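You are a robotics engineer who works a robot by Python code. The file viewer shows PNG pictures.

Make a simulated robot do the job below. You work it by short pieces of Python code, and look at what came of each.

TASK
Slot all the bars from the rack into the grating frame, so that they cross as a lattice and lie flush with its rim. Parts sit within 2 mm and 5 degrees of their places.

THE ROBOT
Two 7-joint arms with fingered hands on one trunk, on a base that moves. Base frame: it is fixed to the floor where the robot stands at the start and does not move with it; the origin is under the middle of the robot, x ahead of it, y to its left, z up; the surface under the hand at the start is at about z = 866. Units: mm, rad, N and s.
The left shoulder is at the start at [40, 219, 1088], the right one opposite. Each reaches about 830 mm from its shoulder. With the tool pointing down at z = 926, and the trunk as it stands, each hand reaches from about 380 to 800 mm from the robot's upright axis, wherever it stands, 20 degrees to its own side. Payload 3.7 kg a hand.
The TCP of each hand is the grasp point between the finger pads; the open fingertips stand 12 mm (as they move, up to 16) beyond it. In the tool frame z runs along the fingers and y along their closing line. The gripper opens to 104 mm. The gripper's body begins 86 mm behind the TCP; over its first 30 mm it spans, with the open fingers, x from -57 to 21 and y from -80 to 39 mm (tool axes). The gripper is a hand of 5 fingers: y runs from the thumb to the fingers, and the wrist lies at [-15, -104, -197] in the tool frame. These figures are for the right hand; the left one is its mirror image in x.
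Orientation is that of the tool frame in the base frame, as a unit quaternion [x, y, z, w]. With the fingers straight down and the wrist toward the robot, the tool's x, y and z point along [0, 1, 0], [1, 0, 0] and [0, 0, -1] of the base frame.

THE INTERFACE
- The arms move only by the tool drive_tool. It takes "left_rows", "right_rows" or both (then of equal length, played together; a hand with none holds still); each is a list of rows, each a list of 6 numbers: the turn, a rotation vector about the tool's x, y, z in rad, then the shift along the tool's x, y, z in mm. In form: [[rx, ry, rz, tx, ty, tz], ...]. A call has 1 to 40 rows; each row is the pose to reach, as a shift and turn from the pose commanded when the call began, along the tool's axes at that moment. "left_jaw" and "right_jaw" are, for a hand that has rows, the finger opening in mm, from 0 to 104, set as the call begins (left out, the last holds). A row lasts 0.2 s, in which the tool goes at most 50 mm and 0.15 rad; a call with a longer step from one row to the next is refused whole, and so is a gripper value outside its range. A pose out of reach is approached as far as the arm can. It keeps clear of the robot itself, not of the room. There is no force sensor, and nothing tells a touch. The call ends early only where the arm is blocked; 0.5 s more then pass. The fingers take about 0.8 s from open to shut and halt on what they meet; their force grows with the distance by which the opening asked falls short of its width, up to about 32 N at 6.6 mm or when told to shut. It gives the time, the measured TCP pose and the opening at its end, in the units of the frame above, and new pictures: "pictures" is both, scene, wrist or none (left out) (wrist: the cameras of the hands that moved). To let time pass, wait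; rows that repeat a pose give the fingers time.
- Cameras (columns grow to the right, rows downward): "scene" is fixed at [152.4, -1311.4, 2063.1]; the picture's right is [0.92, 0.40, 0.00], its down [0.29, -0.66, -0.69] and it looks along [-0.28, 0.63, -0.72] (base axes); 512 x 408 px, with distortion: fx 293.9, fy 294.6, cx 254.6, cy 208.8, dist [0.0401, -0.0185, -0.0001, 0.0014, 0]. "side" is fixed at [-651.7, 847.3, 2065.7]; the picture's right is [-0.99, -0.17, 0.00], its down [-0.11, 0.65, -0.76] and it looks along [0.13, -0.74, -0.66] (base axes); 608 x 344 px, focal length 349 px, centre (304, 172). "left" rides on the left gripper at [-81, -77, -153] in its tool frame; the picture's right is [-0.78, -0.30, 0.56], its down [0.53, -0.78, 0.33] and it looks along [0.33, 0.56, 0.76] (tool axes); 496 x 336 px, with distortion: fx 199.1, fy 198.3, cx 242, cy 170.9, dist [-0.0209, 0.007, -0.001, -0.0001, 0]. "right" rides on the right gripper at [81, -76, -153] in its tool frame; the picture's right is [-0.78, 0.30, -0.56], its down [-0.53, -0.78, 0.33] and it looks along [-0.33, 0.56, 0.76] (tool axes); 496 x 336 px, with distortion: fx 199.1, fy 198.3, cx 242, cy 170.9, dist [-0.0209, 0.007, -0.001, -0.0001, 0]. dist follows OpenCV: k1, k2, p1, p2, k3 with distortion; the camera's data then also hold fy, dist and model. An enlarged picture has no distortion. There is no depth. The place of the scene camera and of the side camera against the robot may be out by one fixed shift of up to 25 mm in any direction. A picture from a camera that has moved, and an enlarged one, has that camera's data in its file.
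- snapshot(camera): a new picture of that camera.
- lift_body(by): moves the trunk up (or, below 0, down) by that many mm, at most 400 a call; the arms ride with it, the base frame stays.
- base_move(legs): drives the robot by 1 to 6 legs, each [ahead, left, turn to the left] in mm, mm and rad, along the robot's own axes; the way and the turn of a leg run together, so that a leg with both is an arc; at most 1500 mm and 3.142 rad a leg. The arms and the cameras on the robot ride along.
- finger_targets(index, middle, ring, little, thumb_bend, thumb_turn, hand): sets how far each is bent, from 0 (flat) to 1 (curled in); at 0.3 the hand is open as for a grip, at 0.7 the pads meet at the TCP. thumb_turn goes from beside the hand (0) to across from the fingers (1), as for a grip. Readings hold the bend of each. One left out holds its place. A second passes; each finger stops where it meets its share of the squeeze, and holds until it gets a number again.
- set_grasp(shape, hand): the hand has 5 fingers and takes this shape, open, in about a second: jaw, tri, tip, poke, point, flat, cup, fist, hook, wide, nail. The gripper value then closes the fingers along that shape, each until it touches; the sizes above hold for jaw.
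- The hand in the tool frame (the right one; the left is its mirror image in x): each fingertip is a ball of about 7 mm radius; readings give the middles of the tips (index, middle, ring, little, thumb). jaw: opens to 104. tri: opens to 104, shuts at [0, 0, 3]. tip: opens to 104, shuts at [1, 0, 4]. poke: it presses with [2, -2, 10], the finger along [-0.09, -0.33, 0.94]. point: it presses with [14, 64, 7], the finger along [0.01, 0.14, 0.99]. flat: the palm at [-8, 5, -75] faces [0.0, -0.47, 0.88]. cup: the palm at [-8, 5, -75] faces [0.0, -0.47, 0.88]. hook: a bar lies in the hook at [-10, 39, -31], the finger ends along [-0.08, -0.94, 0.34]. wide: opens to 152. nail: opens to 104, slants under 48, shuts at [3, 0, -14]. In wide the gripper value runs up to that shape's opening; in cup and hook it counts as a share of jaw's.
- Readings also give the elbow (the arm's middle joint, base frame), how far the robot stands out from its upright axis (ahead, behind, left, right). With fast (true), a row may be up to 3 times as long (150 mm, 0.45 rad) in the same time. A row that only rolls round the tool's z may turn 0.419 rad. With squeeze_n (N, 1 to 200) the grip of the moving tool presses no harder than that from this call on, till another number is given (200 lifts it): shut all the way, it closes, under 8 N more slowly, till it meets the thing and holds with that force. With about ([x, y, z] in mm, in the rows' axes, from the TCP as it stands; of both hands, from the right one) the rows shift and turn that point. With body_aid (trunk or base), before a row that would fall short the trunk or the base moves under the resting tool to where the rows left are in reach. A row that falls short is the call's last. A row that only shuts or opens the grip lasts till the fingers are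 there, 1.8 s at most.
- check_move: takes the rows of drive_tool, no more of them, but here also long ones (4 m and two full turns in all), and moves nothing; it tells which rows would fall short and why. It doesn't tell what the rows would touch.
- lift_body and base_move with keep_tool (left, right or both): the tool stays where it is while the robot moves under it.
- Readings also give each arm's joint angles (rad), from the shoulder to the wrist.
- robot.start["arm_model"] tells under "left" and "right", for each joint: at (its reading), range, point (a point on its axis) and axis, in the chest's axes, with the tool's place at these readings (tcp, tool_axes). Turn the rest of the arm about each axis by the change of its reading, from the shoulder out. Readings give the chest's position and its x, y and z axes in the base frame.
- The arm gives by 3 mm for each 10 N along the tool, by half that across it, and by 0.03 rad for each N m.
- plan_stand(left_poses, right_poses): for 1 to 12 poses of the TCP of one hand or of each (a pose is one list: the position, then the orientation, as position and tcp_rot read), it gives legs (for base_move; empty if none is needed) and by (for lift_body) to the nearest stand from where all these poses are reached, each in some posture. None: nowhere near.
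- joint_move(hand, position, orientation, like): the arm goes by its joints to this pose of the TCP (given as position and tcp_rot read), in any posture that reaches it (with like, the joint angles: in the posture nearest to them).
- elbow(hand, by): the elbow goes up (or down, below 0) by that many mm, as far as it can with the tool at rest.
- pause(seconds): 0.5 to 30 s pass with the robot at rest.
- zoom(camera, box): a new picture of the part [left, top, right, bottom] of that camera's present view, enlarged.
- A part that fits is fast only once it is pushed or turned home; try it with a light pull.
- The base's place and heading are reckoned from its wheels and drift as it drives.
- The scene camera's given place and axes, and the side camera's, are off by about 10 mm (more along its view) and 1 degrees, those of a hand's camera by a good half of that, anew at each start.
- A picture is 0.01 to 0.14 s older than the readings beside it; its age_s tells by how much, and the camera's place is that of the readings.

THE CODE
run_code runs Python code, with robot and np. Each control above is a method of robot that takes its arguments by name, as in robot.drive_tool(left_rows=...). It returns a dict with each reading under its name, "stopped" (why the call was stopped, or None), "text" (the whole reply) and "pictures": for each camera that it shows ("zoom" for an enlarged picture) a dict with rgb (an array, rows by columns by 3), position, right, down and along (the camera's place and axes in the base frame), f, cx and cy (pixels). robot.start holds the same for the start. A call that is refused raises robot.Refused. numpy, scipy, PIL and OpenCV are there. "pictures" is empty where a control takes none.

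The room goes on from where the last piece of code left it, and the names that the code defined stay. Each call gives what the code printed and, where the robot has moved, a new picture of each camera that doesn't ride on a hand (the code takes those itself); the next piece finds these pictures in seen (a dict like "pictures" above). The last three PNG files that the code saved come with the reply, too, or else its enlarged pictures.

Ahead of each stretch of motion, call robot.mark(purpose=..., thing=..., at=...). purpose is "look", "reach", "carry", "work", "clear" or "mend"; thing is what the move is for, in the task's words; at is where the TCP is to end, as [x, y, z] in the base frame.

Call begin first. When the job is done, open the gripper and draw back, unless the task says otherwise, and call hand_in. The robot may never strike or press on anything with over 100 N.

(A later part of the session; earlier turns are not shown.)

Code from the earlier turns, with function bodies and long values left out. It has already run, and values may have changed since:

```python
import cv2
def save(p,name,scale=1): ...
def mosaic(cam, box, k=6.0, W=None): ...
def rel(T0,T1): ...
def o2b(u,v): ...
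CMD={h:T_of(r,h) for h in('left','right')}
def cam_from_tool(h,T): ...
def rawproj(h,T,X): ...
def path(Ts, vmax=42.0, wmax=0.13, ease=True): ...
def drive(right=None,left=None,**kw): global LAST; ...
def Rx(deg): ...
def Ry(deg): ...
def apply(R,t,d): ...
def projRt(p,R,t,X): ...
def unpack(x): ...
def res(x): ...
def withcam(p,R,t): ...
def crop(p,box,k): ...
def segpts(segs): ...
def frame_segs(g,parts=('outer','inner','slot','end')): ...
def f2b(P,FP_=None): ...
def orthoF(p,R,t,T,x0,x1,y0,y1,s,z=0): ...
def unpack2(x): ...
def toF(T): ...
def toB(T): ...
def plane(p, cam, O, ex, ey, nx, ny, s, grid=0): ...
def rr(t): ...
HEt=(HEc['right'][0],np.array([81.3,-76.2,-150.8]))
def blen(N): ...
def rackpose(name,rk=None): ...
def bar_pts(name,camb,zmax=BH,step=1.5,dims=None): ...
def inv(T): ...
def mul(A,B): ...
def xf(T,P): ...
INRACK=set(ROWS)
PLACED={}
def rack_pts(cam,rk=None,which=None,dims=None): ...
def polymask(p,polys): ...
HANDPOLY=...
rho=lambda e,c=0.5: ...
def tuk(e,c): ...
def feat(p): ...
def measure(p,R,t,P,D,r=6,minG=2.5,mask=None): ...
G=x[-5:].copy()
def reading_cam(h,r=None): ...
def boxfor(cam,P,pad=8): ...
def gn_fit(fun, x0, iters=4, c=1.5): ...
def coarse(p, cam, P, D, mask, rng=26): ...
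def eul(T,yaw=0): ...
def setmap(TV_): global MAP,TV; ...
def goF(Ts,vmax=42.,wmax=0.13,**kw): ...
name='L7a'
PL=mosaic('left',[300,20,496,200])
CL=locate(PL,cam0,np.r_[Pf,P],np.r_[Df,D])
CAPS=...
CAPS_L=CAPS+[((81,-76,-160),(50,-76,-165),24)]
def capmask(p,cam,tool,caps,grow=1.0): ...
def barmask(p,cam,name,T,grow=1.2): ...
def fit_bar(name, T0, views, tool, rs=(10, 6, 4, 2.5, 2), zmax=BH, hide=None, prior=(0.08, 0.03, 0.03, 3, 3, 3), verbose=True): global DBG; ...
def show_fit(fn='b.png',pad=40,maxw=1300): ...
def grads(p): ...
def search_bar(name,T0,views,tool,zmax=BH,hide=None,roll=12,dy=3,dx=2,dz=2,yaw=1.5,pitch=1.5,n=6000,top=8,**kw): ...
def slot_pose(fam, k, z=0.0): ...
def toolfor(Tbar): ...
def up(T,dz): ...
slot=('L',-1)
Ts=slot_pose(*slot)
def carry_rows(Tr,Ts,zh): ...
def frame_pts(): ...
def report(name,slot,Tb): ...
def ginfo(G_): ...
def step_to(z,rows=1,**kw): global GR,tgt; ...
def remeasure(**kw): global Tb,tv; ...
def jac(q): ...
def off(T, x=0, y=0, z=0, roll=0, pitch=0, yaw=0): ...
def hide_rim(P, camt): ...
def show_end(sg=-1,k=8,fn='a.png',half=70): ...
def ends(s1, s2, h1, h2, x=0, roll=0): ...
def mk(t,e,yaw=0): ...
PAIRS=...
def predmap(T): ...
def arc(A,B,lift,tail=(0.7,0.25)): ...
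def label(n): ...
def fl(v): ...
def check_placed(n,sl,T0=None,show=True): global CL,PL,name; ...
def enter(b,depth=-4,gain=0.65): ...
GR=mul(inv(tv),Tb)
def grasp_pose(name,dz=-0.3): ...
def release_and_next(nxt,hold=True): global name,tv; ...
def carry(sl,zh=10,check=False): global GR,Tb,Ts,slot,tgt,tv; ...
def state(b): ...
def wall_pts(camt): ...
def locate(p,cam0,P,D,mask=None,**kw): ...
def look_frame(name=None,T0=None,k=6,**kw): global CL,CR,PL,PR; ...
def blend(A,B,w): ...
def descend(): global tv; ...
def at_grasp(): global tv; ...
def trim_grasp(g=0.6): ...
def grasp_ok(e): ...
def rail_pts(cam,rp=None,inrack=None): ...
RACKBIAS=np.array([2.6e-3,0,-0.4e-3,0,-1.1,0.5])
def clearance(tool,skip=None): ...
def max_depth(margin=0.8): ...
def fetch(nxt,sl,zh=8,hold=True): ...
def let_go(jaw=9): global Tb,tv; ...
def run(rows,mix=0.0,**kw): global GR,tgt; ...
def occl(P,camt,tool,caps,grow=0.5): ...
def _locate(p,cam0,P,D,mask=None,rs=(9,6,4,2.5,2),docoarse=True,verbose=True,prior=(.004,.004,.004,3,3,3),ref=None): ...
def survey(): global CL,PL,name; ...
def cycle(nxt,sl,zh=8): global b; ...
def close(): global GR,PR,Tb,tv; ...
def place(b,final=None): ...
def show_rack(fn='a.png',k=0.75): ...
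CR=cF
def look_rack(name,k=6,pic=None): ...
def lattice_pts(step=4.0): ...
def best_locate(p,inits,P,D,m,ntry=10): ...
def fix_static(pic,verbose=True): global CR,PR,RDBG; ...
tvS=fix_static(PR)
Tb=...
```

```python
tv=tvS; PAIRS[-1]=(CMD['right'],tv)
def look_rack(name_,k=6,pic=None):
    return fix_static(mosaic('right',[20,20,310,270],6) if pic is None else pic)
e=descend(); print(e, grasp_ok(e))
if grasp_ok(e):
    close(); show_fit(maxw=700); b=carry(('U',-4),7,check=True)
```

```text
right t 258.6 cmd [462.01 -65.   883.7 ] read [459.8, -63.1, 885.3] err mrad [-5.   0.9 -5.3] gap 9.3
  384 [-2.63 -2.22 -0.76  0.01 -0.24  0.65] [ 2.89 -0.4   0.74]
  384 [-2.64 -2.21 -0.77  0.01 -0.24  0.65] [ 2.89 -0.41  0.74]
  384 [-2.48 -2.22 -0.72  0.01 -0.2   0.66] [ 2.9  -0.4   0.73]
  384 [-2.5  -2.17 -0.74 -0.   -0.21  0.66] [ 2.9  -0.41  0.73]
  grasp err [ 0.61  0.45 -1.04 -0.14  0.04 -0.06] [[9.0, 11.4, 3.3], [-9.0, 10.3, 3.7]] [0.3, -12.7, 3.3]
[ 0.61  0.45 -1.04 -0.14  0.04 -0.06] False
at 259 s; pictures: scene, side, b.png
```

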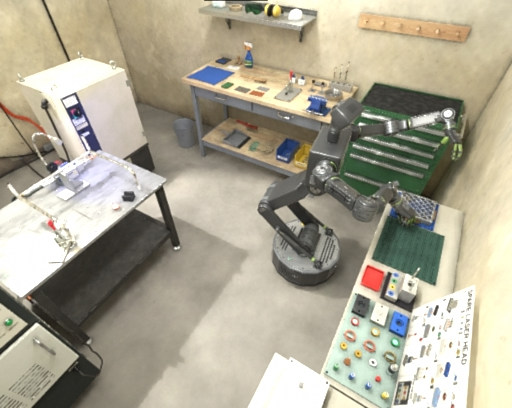

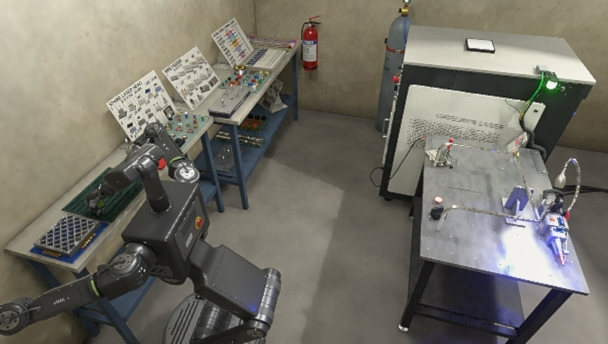

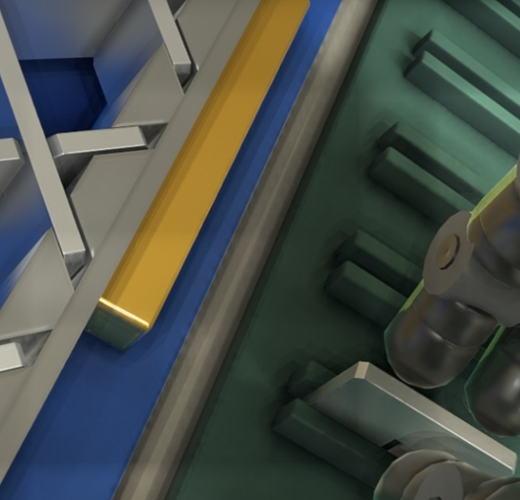

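```python
drive(right=[up(CMD['right'],-1.2)]); e=at_grasp(); print(e,grasp_ok(e))
if grasp_ok(e):
    close(); show_fit(maxw=700); b=carry(('U',-4),7,check=True)
```

```text
right t 259.1 cmd [462.01 -65.   882.5 ] read [460.6, -63.6, 885.3] err mrad [-6.5 -0.4 -5.4] gap 9.3
  383 [-2.78  1.6  -2.06 -1.13 -0.55 -1.5 ] [ 2.91 -0.44 -0.18]
  383 [-3.63  0.87 -2.02 -0.97 -0.72 -1.59] [ 2.89 -0.4  -0.07]
  383 [-3.63  0.87 -2.02 -0.97 -0.72 -1.59] [ 2.89 -0.4  -0.07]
  383 [-3.63  0.88 -2.02 -0.97 -0.72 -1.59] [ 2.89 -0.4  -0.07]
  grasp err [ 0.59  0.49 -0.12 -0.23  0.03 -0.06] [[9.0, 11.4, 3.3], [-9.0, 10.3, 3.7]] [0.3, -12.7, 3.3]
[ 0.59  0.49 -0.12 -0.23  0.03 -0.06] True
right t 260.0 cmd [462.01 -65.   882.5 ] read [460.5, -63.5, 885.1] err mrad [-5.   0.9 -5.3] gap 0.2
  tips [[8.7, 6.9, 3.0], [-8.3, 7.1, 4.1]] [-0.4, -7.7, 3.4]
  bar fit [(55, 54, 0.12)] sd [1.06 0.43 0.25 0.11 0.1  0.15]
  bar in rack [-0.07  1.01  0.14 -1.34  0.06 -0.07] in tool [ 2.84  0.54  0.11  6.89  0.04 -0.  ]
right t 261.1 cmd [461.09 -64.93 915.66] read [459.0, -62.7, 918.0] err mrad [-5.8  0.6 -5.1] gap 0.2
  488 [-2.39  0.61 -1.21  0.2  -1.52  0.27] [ 2.48 -3.42 32.63]
  488 [-2.45  0.57 -1.22  0.21 -1.53  0.27] [ 2.48 -3.41 32.64]
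  488 [-2.39  0.6  -1.21  0.2  -1.52  0.27] [ 2.48 -3.41 32.63]
  487 [-2.52  0.49 -1.23  0.23 -1.54  0.26] [ 2.48 -3.4  32.65]
  bar fit [(62, 58, 0.07)] sd [0.55 0.55 0.46 0.59 0.86 1.23]
  lifted, in tool [ 3.11  0.79 -1.48  6.27  2.65  1.12]
right t 263.3 cmd [444.51 160.06 920.39] read [440.7, 161.7, 920.6] err mrad [-3.5  1.5 -2.4] gap 0.2
  q [1.806, -0.201, -1.77, 1.332, -1.796, 1.958, -0.846] [[8.7, 6.9, 3.0], [-9.2, 6.0, 4.2]] [0.8, -6.9, 2.2]
  wide search
  locate n 198 inl 193 med 0.12
  locate n 220 inl 217 med 0.13
  bar fit [(69, 63, 0.13), (76, 69, 0.11)] sd [0.2  0.37 0.3  0.2  0.26 0.35]
  bottom: side -0.51 -0.90  along -1.43  height +5.95 +6.01 | roll,pitch,yaw [ 0.44 -0.14  0.86]
  in tool [ 3.11  0.97 -1.33  6.71  2.58  1.77] tool err [-1.32 -0.88  0.85  0.03 -0.13  0.19]
at 263 s; pictures: scene, side, b.png
```

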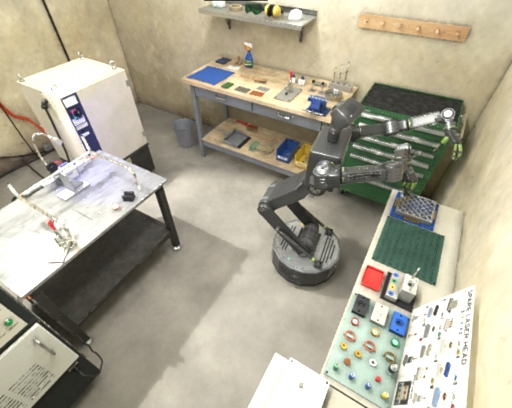

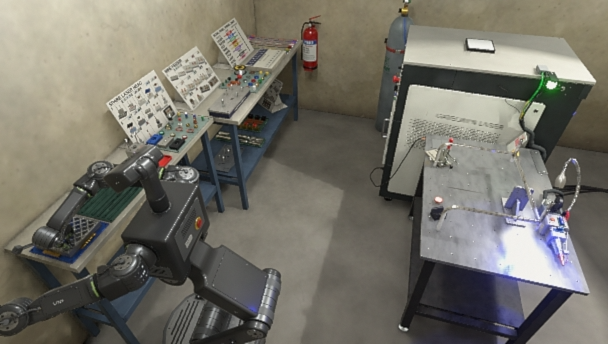

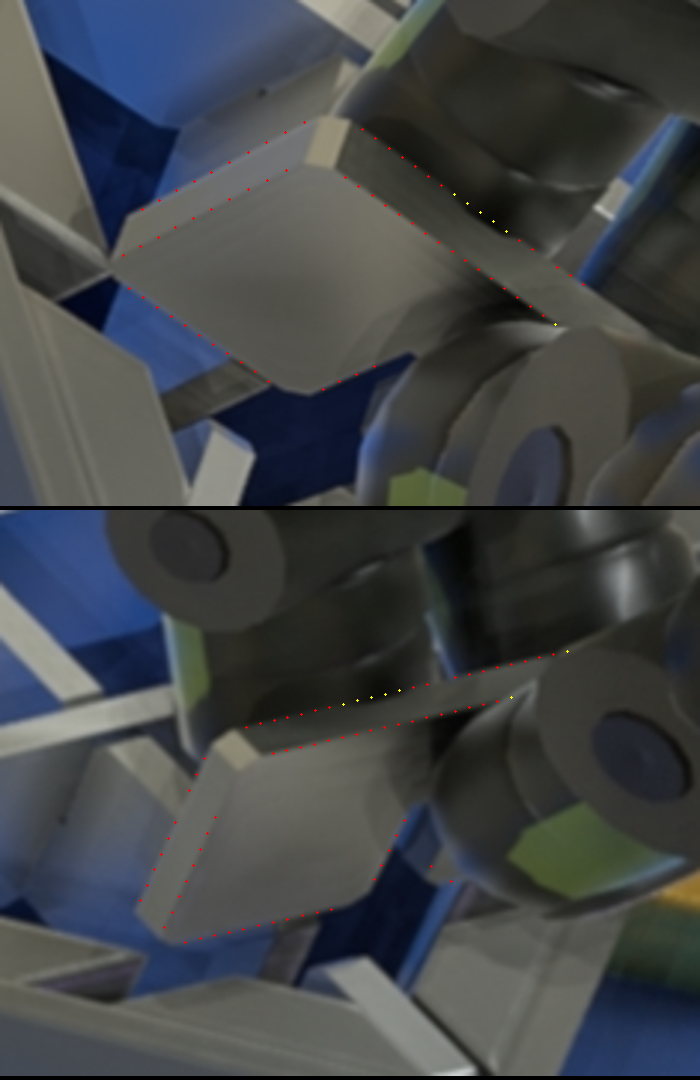

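```python
b,ok=place(b); print(ok, max_depth(0.5))
```

```text
right t 264.1 cmd [445.57 160.15 916.68] read [442.3, 161.6, 918.3] err mrad [-1.4  3.3 -2.2] gap 0.2
  q [1.805, -0.202, -1.78, 1.339, -1.808, 1.948, -0.85] [[8.7, 6.9, 3.0], [-9.2, 6.0, 4.2]] [0.8, -6.9, 2.2]
  wide search
  locate n 192 inl 186 med 0.12
  locate n 204 inl 202 med 0.14
  bar fit [(70, 64, 0.17), (76, 70, 0.11)] sd [0.2  0.35 0.28 0.2  0.25 0.34]
  bottom: side +0.22 +0.24  along +0.11  height +2.67 +2.58 | roll,pitch,yaw [ 0.1   0.21 -0.04]
  in tool [ 2.93  1.16 -0.96  6.79  2.7   1.75] tool err [ 0.22 -0.17 -0.38  0.01  0.09  0.  ]
right t 265.2 cmd [445.55 160.17 912.37] read [442.6, 161.5, 913.6] err mrad [ 0.1  7.  -2.2] gap 0.2
  q [1.798, -0.202, -1.785, 1.339, -1.813, 1.943, -0.846] [[8.0, 7.2, 3.6], [-9.4, 6.0, 2.1]] [0.8, -6.9, 2.2]
  wide search
  locate n 184 inl 182 med 0.12
  locate n 199 inl 197 med 0.13
  bar fit [(52, 44, 0.13), (51, 47, 0.17)] sd [0.45 0.58 0.45 0.27 0.38 0.56]
  bottom: side +1.75 +0.94  along -0.71  height -2.10 -0.90 | roll,pitch,yaw [-1.62 -2.68  1.77]
  in tool [ 2.86  1.03 -0.77  5.17 -0.32  3.4 ] tool err [ 0.24  0.71 -0.29  0.07  0.22  0.01]
CONTACT
False -6.5
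at 265 s; pictures: scene, side, b.png
```

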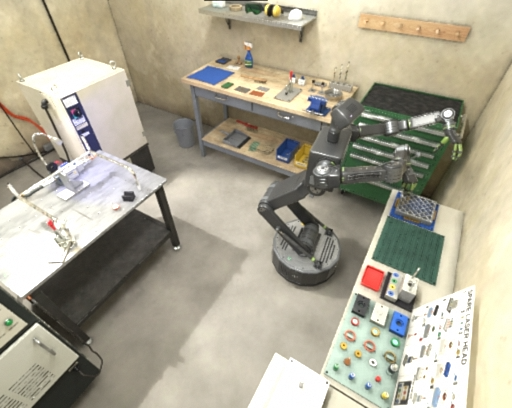

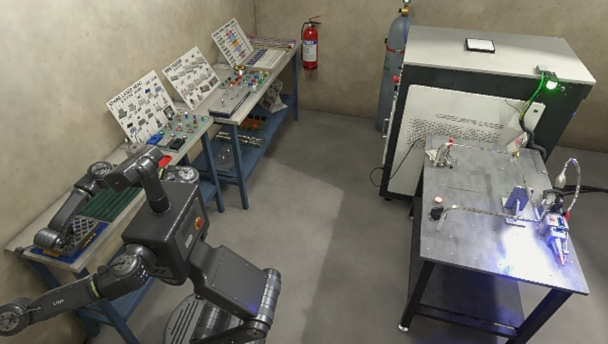

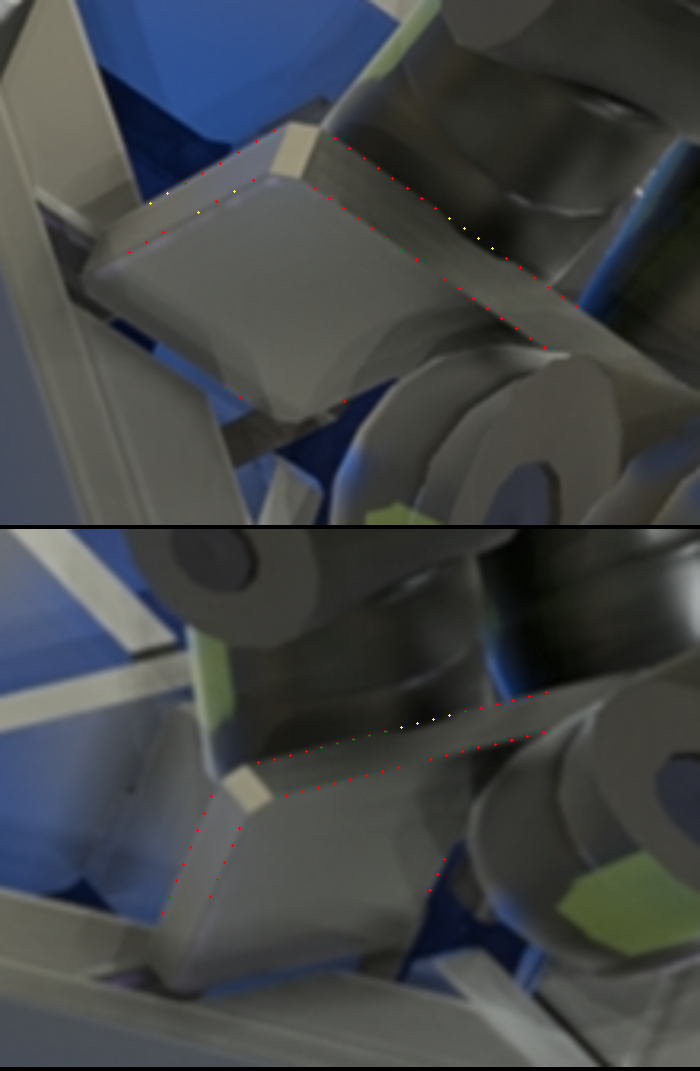

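```python
views=[(PR,CR,CAPS),(PL,CL,CAPS_L)]; T0=Tb
for kw in (dict(hide=hide_rim),dict()):
    T=search_bar(name,T0,views,tv,roll=4,dy=1,dx=1,dz=1,yaw=3,pitch=4,n=30000,prior=(.2,.1,.1,3,3,3),**kw); report(name,slot,T); print('   in tool',ginfo(mul(inv(tv),T)))
Tb=T; show_fit(maxw=900)
print(G)
```

```text
bar fit [(61, 53, 0.17), (58, 52, 0.15)] sd [0.35 0.43 0.36 0.21 0.31 0.46]
  bottom: side +1.45 +0.60  along -0.39  height -1.60 -0.43 | roll,pitch,yaw [-1.74 -2.63  1.85]
   in tool [ 3.15  0.73 -1.31  5.05 -0.28  3.49]
  bar fit [(71, 63, 0.16), (66, 61, 0.17)] sd [0.22 0.4  0.32 0.2  0.29 0.44]
  bottom: side +1.42 +0.55  along -0.35  height -1.49 -0.31 | roll,pitch,yaw [-1.87 -2.65  1.89]
   in tool [ 3.2   0.66 -1.44  4.92 -0.31  3.53]
[89.13 86.02 79.67 25.92  3.84]
at 265 s; pictures: b.png
```

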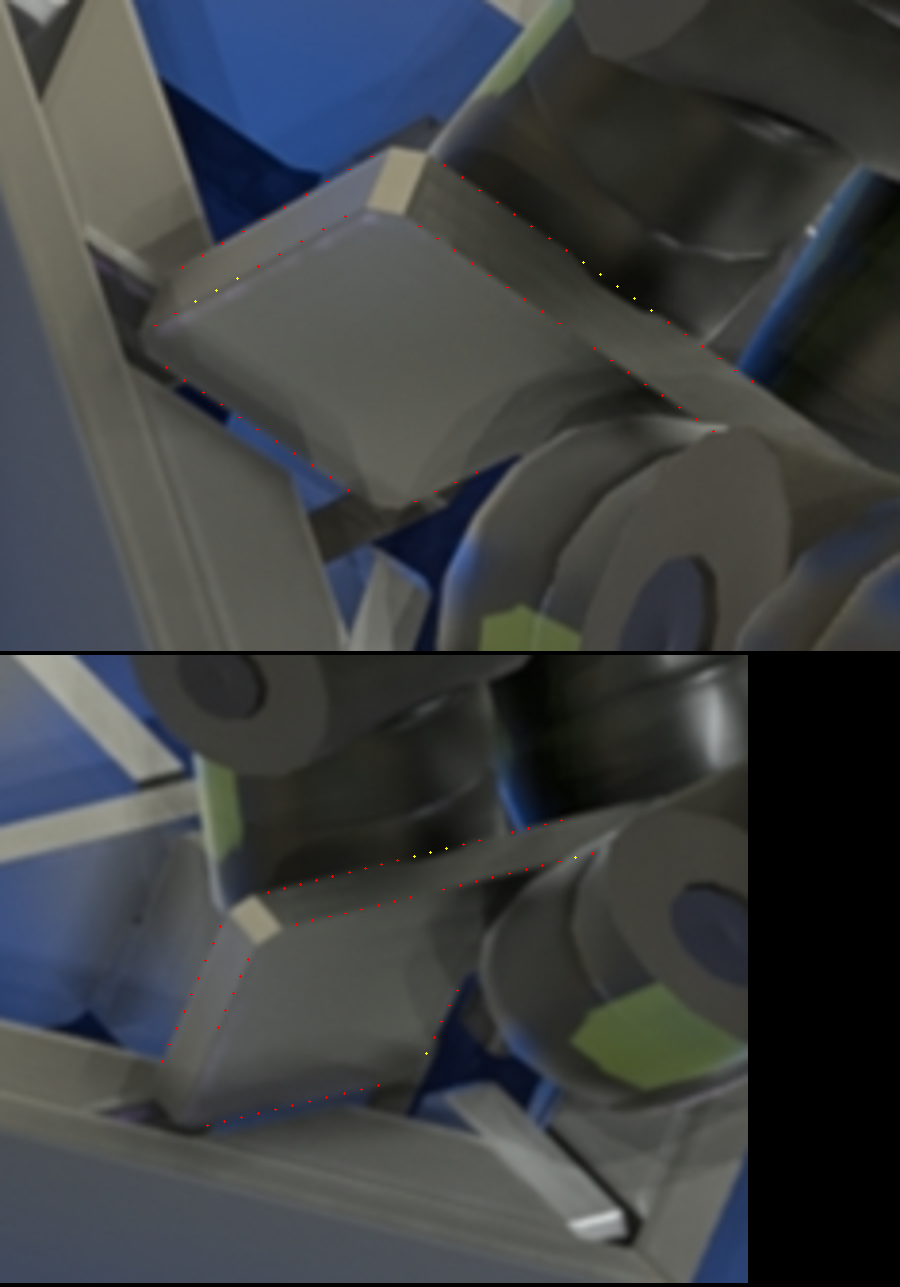

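```python
Gnow=mul(inv(tv),Tb); Gold=GR
Tb=mul(tv,blend(Gnow,Gold,0.4)); report(name,slot,Tb)
run([ends(0.6,0.4,-0.6,-0.3,0,),ends(0.25,0.2,-0.7,-0.6,0)]); b=remeasure(yaw=3,pitch=3.5,roll=3)
```

```text
bottom: side +1.20 +0.69  along -0.05  height -1.42 -0.74 | roll,pitch,yaw [-1.09 -1.5   1.12]
right t 265.8 cmd [445.05 160.18 912.75] read [442.6, 161.7, 913.8] err mrad [-3.1  1.2 -2.3] gap 0.2
  q [1.799, -0.182, -1.777, 1.37, -1.819, 1.922, -0.841] [[8.0, 7.2, 3.6], [-9.4, 6.0, 2.1]] [0.8, -6.9, 2.2]
  wide search
  locate n 182 inl 178 med 0.12
  locate n 198 inl 195 med 0.13
  bar fit [(69, 57, 0.18), (77, 65, 0.17)] sd [0.23 0.39 0.3  0.19 0.27 0.39]
  bottom: side +1.18 +0.76  along -0.27  height -1.65 -0.68 | roll,pitch,yaw [-1.17 -2.16  0.91]
  in tool [ 3.02  0.94 -0.91  4.63 -0.82  3.52] tool err [ 0.48  0.24  0.2  -0.06 -0.3  -0.  ]
at 266 s; pictures: scene, side, b.png
```

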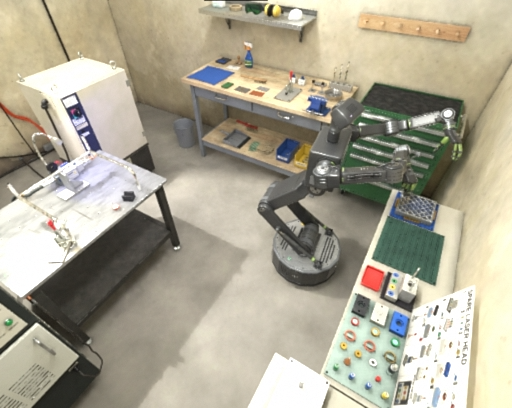

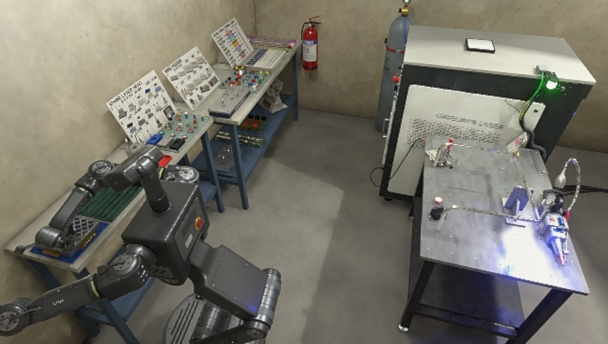

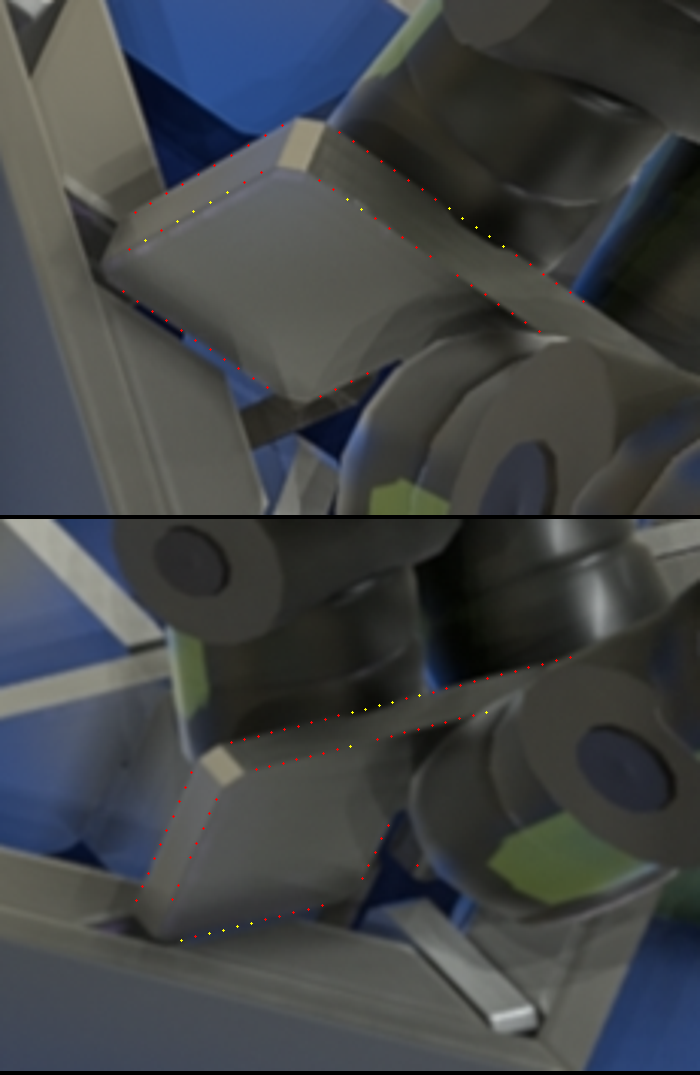

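```python
views=[(PR,CR,CAPS),(PL,CL,CAPS_L)]; T0=Tb
for T00 in (T0,mul(tv,Gnow)):
  for kw in (dict(hide=hide_rim),dict()):
    T=search_bar(name,T00,views,tv,roll=3,dy=1,dx=1,dz=1,yaw=2,pitch=3,n=30000,prior=(.2,.1,.1,3,3,3),**kw); report(name,slot,T); print('   in tool',ginfo(mul(inv(tv),T)))
print('rigid'); report(name,slot,mul(tv,Gnow))
Tb=T; show_fit(maxw=900)
```

```text
bar fit [(60, 51, 0.27), (69, 63, 0.14)] sd [0.4  0.42 0.34 0.18 0.26 0.38]
  bottom: side +1.05 +0.61  along -0.14  height -1.47 -0.52 | roll,pitch,yaw [-1.12 -2.11  0.95]
   in tool [ 3.12  0.83 -1.09  4.67 -0.77  3.56]
  bar fit [(70, 61, 0.23), (78, 69, 0.16)] sd [0.23 0.39 0.29 0.18 0.25 0.38]
  bottom: side +1.07 +0.61  along -0.15  height -1.44 -0.47 | roll,pitch,yaw [-1.24 -2.16  0.99]
   in tool [ 3.13  0.81 -1.13  4.55 -0.82  3.6 ]
  bar fit [(60, 51, 0.27), (69, 63, 0.14)] sd [0.4  0.42 0.34 0.18 0.26 0.38]
  bottom: side +1.05 +0.61  along -0.14  height -1.47 -0.52 | roll,pitch,yaw [-1.13 -2.12  0.95]
   in tool [ 3.12  0.83 -1.09  4.66 -0.77  3.56]
  bar fit [(69, 60, 0.23), (77, 68, 0.16)] sd [0.23 0.39 0.3  0.18 0.25 0.38]
  bottom: side +1.05 +0.58  along -0.13  height -1.41 -0.45 | roll,pitch,yaw [-1.25 -2.13  1.03]
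   in tool [ 3.14  0.78 -1.16  4.54 -0.79  3.64]
rigid
  bottom: side +0.73 +0.32  along +0.09  height -1.05 -0.30 | roll,pitch,yaw [-0.86 -1.66  0.9 ]
at 266 s; pictures: b.png
```

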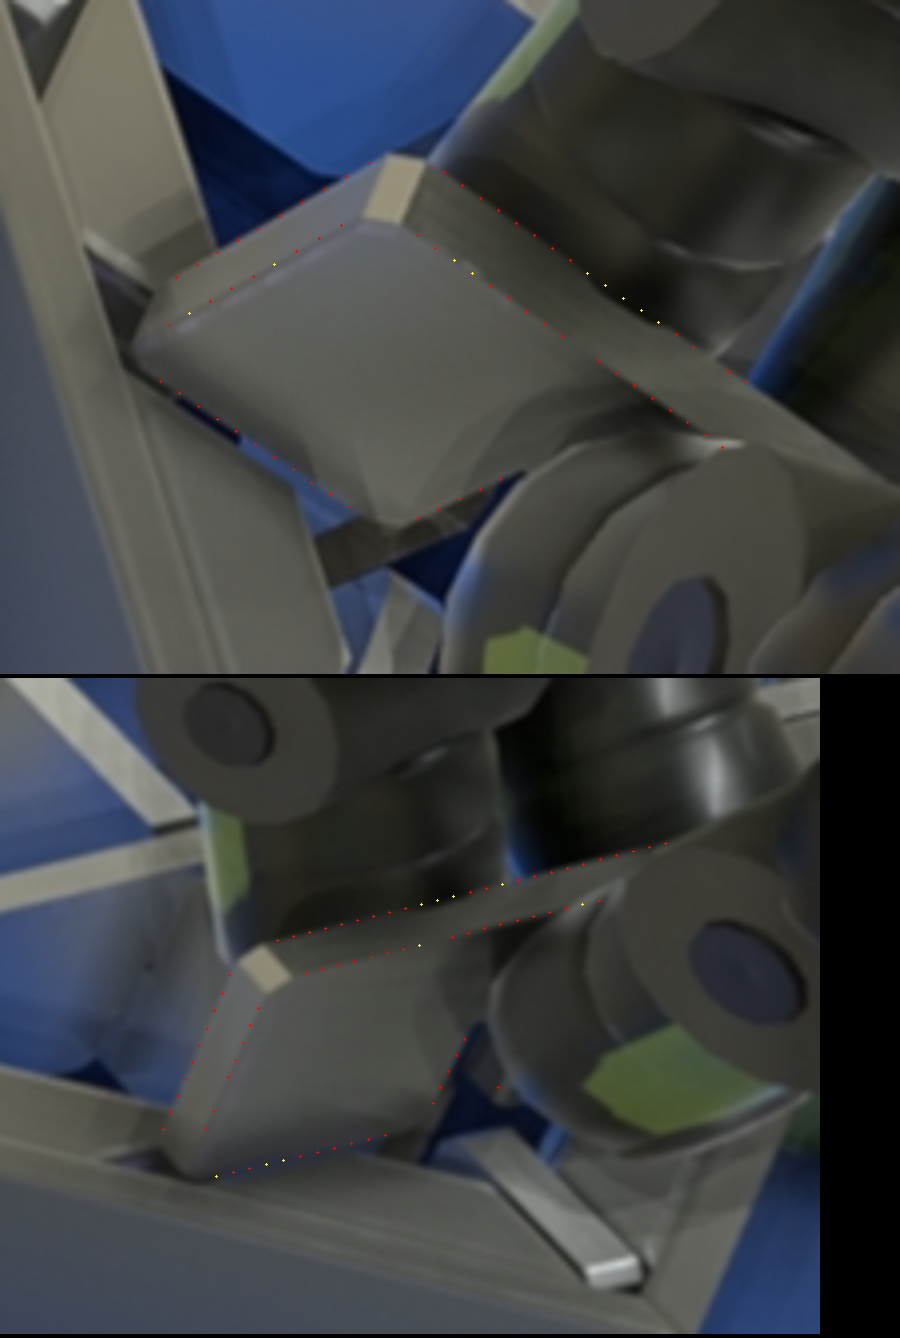

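```python
run([ends(0.5,0.3,-0.5,0.0,0),ends(0.15,0.1,-0.5,-0.4,0),ends(0.15,0.1,-2.0,-2.0,0)]); b=remeasure(hide=hide_rim,yaw=3,pitch=3.5,roll=3)
```

```text
right t 266.7 cmd [444.45 160.01 911.59] read [442.0, 162.6, 913.0] err mrad [-8.   1.7  1.1] gap 0.2
  q [1.799, -0.152, -1.768, 1.422, -1.833, 1.897, -0.808] [[8.0, 7.2, 3.6], [-9.4, 6.0, 2.1]] [0.8, -6.9, 2.2]
  wide search
  locate n 181 inl 178 med 0.11
  locate n 197 inl 194 med 0.13
  bar fit [(56, 45, 0.27), (64, 61, 0.13)] sd [0.56 0.52 0.37 0.16 0.23 0.38]
  bottom: side -0.27 -0.48  along -0.07  height -1.28 -1.22 | roll,pitch,yaw [-1.91 -0.15  0.46]
  in tool [ 3.23  0.68 -1.7   2.82 -0.95  3.87] tool err [-0.02 -1.   -0.29 -0.18 -0.07  0.09]
at 267 s; pictures: scene, side, b.png
```

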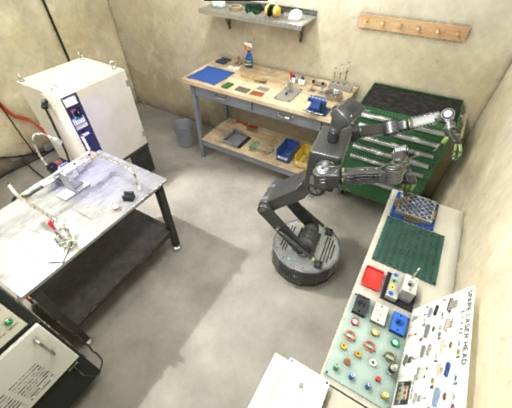

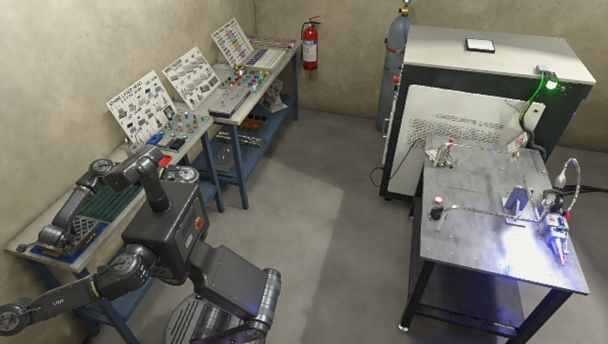

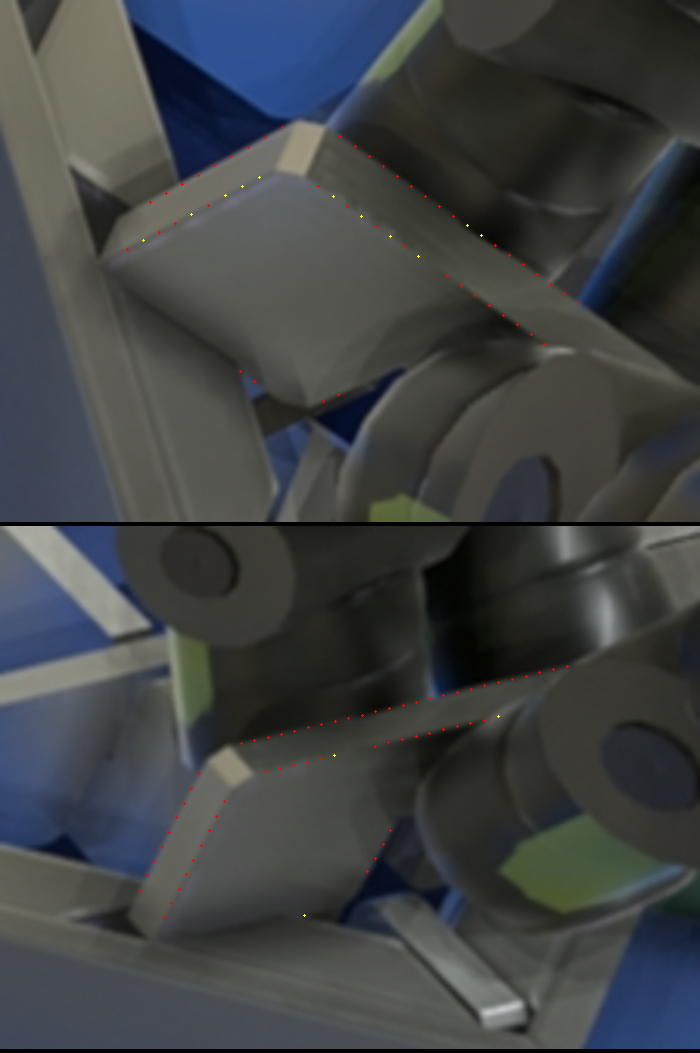

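```python
Tb=mul(tv,blend(mul(inv(tv),Tb),GR,0.5)); report(name,slot,Tb)
run([ends(-0.15,-0.2,-1.6,-1.6,0,-0.4),ends(-0.05,-0.05,-3.0,-3.0,0,-0.2),ends(0,0,-5.0,-5.0,0)]); b=remeasure(hide=hide_rim,yaw=3,pitch=3.5,roll=3); print(max_depth(0.5))
```

```text
bottom: side -0.52 -0.68  along -0.09  height -1.55 -1.50 | roll,pitch,yaw [-1.05 -0.1   0.34]
right t 267.5 cmd [445.07 159.3  908.12] read [442.9, 160.8, 910.8] err mrad [-7.1 -0.4 -3.4] gap 0.2
  q [1.794, -0.138, -1.765, 1.433, -1.834, 1.881, -0.813] [[8.0, 7.2, 3.6], [-9.0, 6.4, 4.4]] [-0.8, -6.8, 3.8]
  locate n 181 inl 179 med 0.13
  locate n 197 inl 195 med 0.13
  bar fit [(48, 35, 0.27), (59, 57, 0.13)] sd [0.64 0.73 0.53 0.22 0.25 0.41]
  bottom: side +0.55 +0.68  along -0.49  height -2.00 -3.45 | roll,pitch,yaw [-1.49  3.22 -0.23]
  in tool [ 1.81  0.77 -1.91  2.13  2.28  3.76] tool err [-0.21  0.11 -1.77 -0.04  0.03 -0.15]
-6.25
at 268 s; pictures: scene, side, b.png
```

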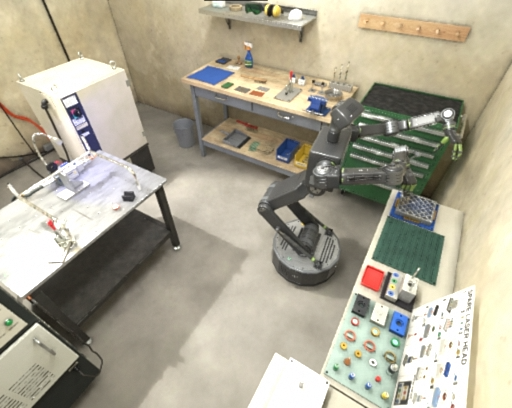

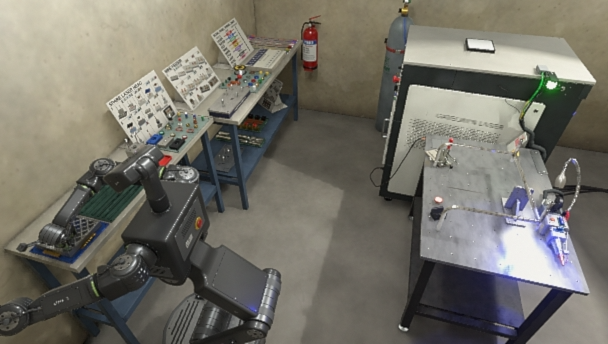

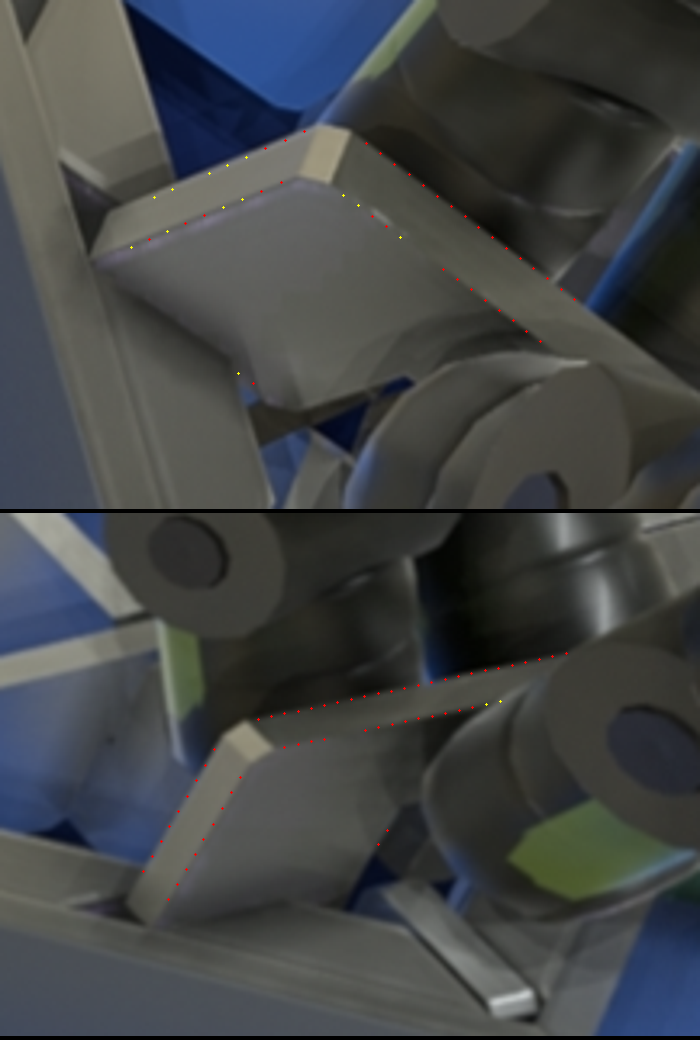

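```python
views=[(PR,CR,CAPS),(PL,CL,CAPS_L)]; T0=Tb
for T00 in (T0,ends(-0.2,0,-1.3,-3,0,-2)):
  for kw in (dict(hide=hide_rim),dict()):
    T=search_bar(name,T00,views,tv,roll=4,dy=1,dx=1,dz=1,yaw=2,pitch=3,n=30000,prior=(.2,.1,.1,3,3,3),**kw); report(name,slot,T); print('   in tool',ginfo(mul(inv(tv),T)))
def closeup(p,cam,c,half=16,scale=4,T=None,fn='a.png'):
    uv=projRt(p,*cam,np.array([c]))[0]; d=np.linalg.norm(cam[1]-c); r=int(half*p['f']/d)
    x0,y0=max(0,int(uv[0])-r),max(0,int(uv[1])-r); im=cv2.resize(p['rgb'][y0:int(uv[1])+r,x0:int(uv[0])+r],None,fx=scale,fy=scale,interpolation=cv2.INTER_CUBIC)
    im=np.clip((im.astype(float)-np.percentile(im,1))*255/(np.percentile(im,99.7)-np.percentile(im,1)),0,255).astype(np.uint8)
    im2=im.copy(); P,D=frame_pts(); 
    for q in projRt(p,*cam,P): cv2.circle(im2,(int((q[0]-x0+.5)*scale),int((q[1]-y0+.5)*scale)),2,(0,255,0),-1)
    if T is not None:
        Pb,_=bar_pts(name,xf(inv(T),cam[1]),step=0.5)
        for q in projRt(p,*cam,xf(T,Pb)): cv2.circle(im2,(int((q[0]-x0+.5)*scale),int((q[1]-y0+.5)*scale)),1,(255,0,0),-1)
    save({'rgb':np.concatenate([im,im2],1)},fn,1)
c=xf(Ts,np.array([[11.,0,-2]]))[0]
closeup(PR,CR,c,13,4.5,Tb,'a.png'); closeup(PL,CL,c,15,4.5,Tb,'b.png')
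```

```text
bar fit [(54, 51, 0.12), (64, 63, 0.08)] sd [0.6  0.51 0.39 0.17 0.22 0.31]
  bottom: side -0.23 +0.22  along +0.36  height -1.42 -3.55 | roll,pitch,yaw [-0.21  4.72 -0.99]
   in tool [ 2.15  0.64 -2.12  3.36  3.85  3.06]
  bar fit [(64, 60, 0.14), (80, 73, 0.11)] sd [0.29 0.39 0.3  0.18 0.2  0.26]
  bottom: side -0.20 +0.28  along +0.34  height -1.50 -3.63 | roll,pitch,yaw [-0.15  4.73 -1.07]
   in tool [ 2.12  0.7  -2.04  3.42  3.86  2.99]
  bar fit [(55, 52, 0.12), (64, 63, 0.09)] sd [0.6  0.51 0.38 0.16 0.22 0.31]
  bottom: side -0.23 +0.23  along +0.36  height -1.43 -3.54 | roll,pitch,yaw [-0.22  4.7  -1.  ]
   in tool [ 2.15  0.64 -2.12  3.35  3.83  3.06]
  bar fit [(64, 59, 0.14), (77, 73, 0.11)] sd [0.29 0.39 0.3  0.17 0.2  0.27]
  bottom: side -0.21 +0.26  along +0.34  height -1.47 -3.59 | roll,pitch,yaw [-0.2   4.71 -1.03]
   in tool [ 2.13  0.67 -2.08  3.37  3.83  3.03]
at 268 s; pictures: a.png, b.png
```

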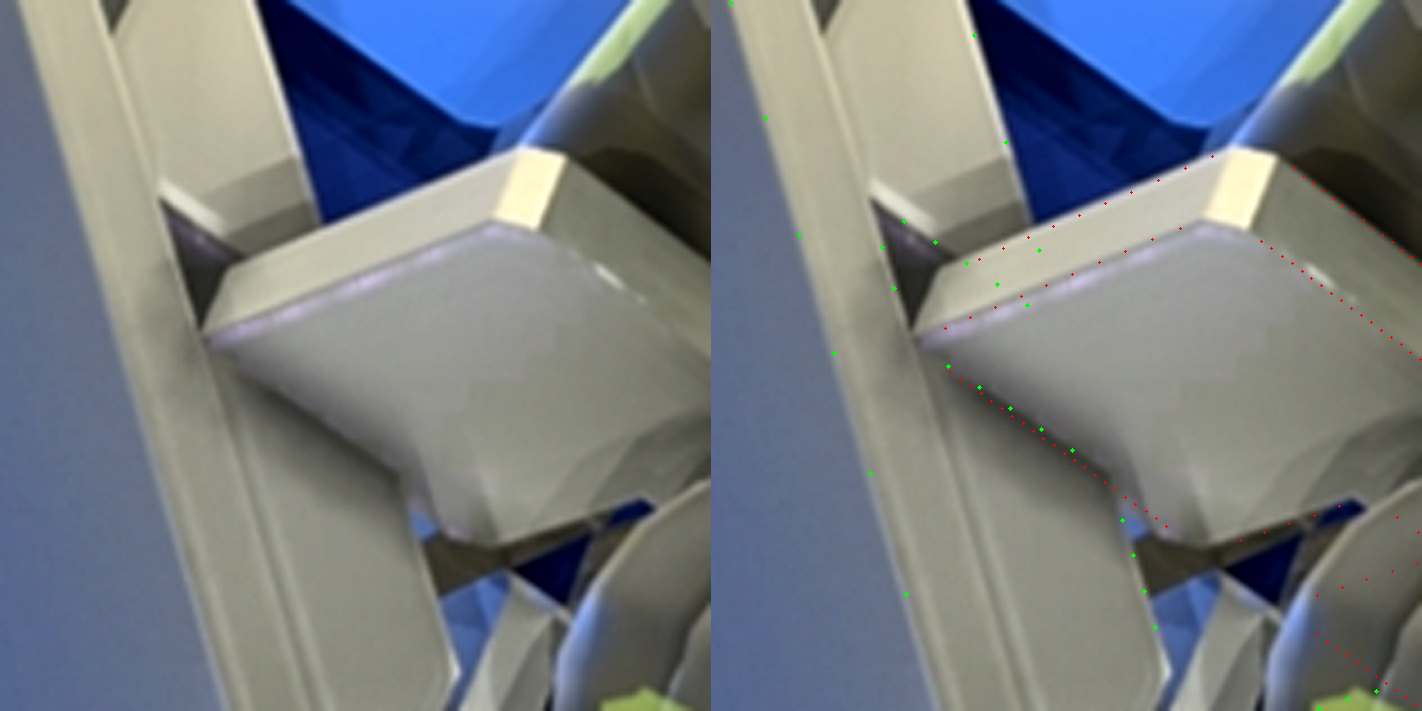

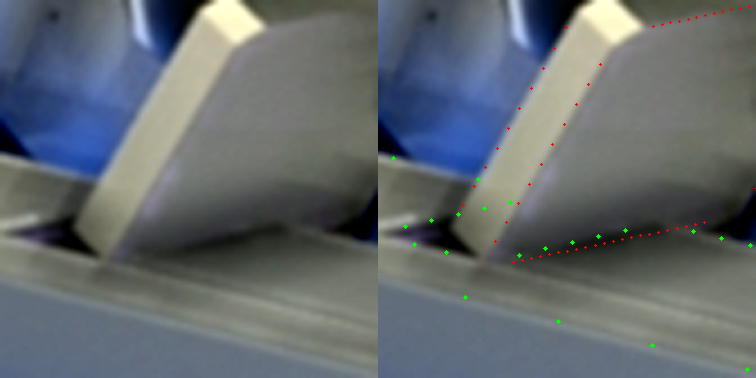

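```python
Tb=T
rows=[ends(0.3,0.3,-1.3,-3.0,-0.25),ends(0.35,0.3,-2.4,-3.4,-0.35),ends(0.3,0.25,-3.8,-4.1,-0.3),ends(0.2,0.2,-5.2,-5.2,-0.2)]
for r_ in rows: report(name,slot,r_)
run(rows); b=remeasure(hide=hide_rim,yaw=3,pitch=6,roll=3,n=30000); print(max_depth(0.5))
```

```text
bottom: side +0.30 +0.30  along -0.25  height -1.30 -3.00 | roll,pitch,yaw [-0.    3.78 -0.  ]
  bottom: side +0.35 +0.30  along -0.35  height -2.40 -3.40 | roll,pitch,yaw [-0.    2.22  0.11]
  bottom: side +0.30 +0.25  along -0.30  height -3.80 -4.10 | roll,pitch,yaw [0.   0.67 0.11]
  bottom: side +0.20 +0.20  along -0.20  height -5.20 -5.20 | roll,pitch,yaw [0. 0. 0.]
right t 268.7 cmd [445.91 159.75 905.7 ] read [443.4, 162.6, 909.0] err mrad [-3.4 -1.2  0.6] gap 0.2
  q [1.784, -0.182, -1.77, 1.325, -1.792, 1.913, -0.895] [[8.0, 7.2, 3.6], [-9.0, 6.4, 4.4]] [-0.8, -6.8, 3.8]
  wide search
  locate n 177 inl 174 med 0.12
  locate n 190 inl 189 med 0.12
  bar fit [(43, 38, 0.12), (44, 30, 0.31)] sd [1.36 1.09 0.79 0.35 0.43 0.66]
  bottom: side -1.32 -1.23  along -0.33  height -6.13 -4.79 | roll,pitch,yaw [ 3.11 -3.   -0.11]
  in tool [ 2.82  0.38 -2.48  6.42  1.05  2.52] tool err [ 0.26 -0.08  0.63  0.14 -0.14  0.19]
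-4.75
at 269 s; pictures: scene, side, b.png
```

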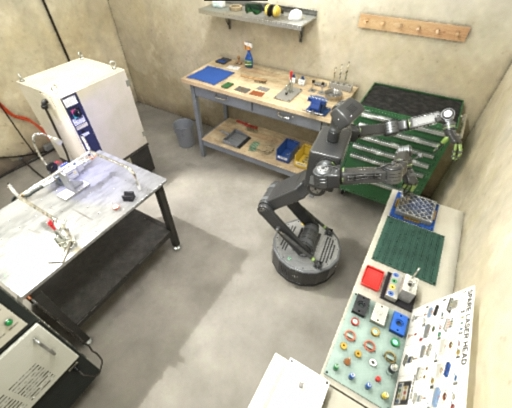

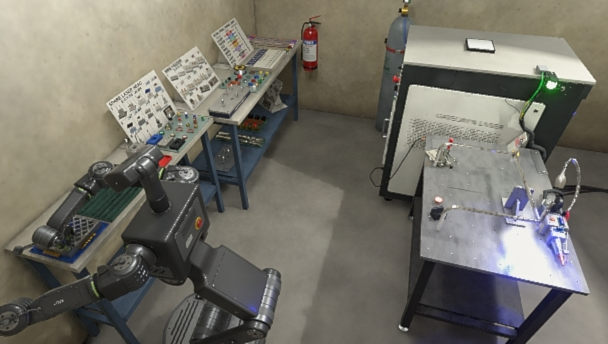

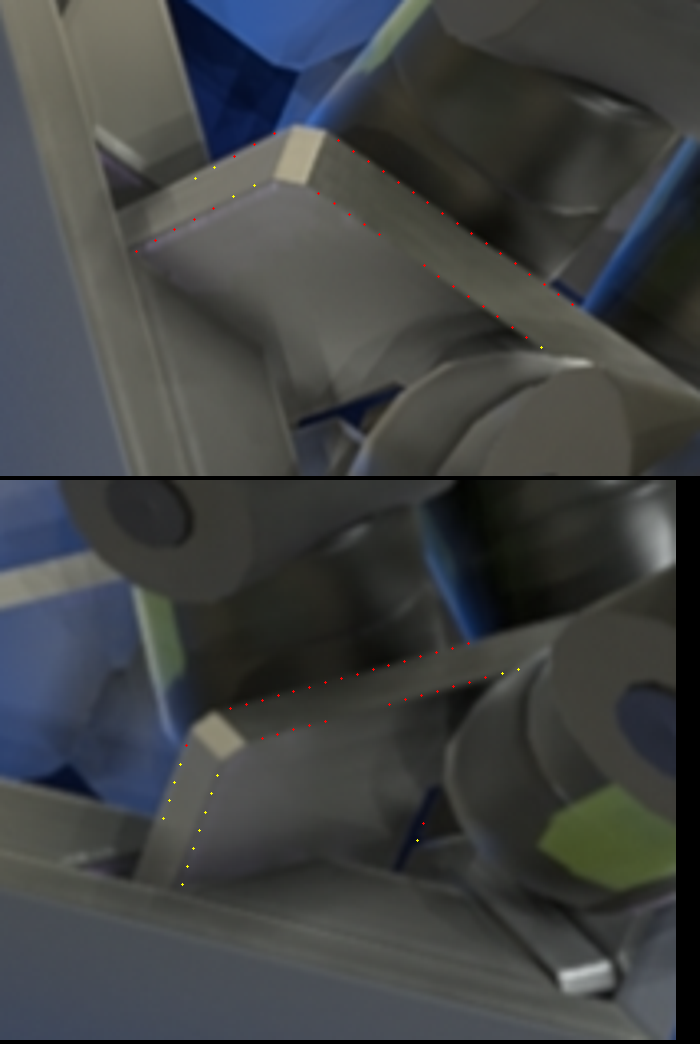

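```python
views=[(PR,CR,CAPS),(PL,CL,CAPS_L)]
T=search_bar(name,ends(0,0,-6,-5,0),views,tv,roll=3,dy=1,dx=1,dz=2,yaw=2,pitch=3,n=30000,prior=(.2,.1,.1,3,3,3),hide=hide_rim); b=report(name,slot,T); Tb=T
s1,s2,h1,h2,x=state(b)
if max(h1,h2)<-4 and max(abs(s1),abs(s2))<1.3: b=let_go()
```

```text
bar fit [(45, 44, 0.14), (47, 46, 0.23)] sd [1.41 1.07 0.72 0.25 0.35 0.57]
  bottom: side -0.11 +0.10  along -0.52  height -6.89 -5.83 | roll,pitch,yaw [ 1.03 -2.38 -0.45]
right t 270.0 cmd [445.91 159.75 905.7 ] read [443.4, 162.6, 908.9] err mrad [-6.   0.  -1.1] gap 8.9
  bar fit [(5, 5, 0.05), (1, 1, 0.99)] sd [2.65 2.43 0.56 1.   0.84 1.52]
  share 0.40  bottom: side +1.32 +1.33  along +0.84  height -21.34 -21.48 | roll,pitch,yaw [-1.16  0.3  -0.02]
at 270 s; pictures: scene, side, b.png
```

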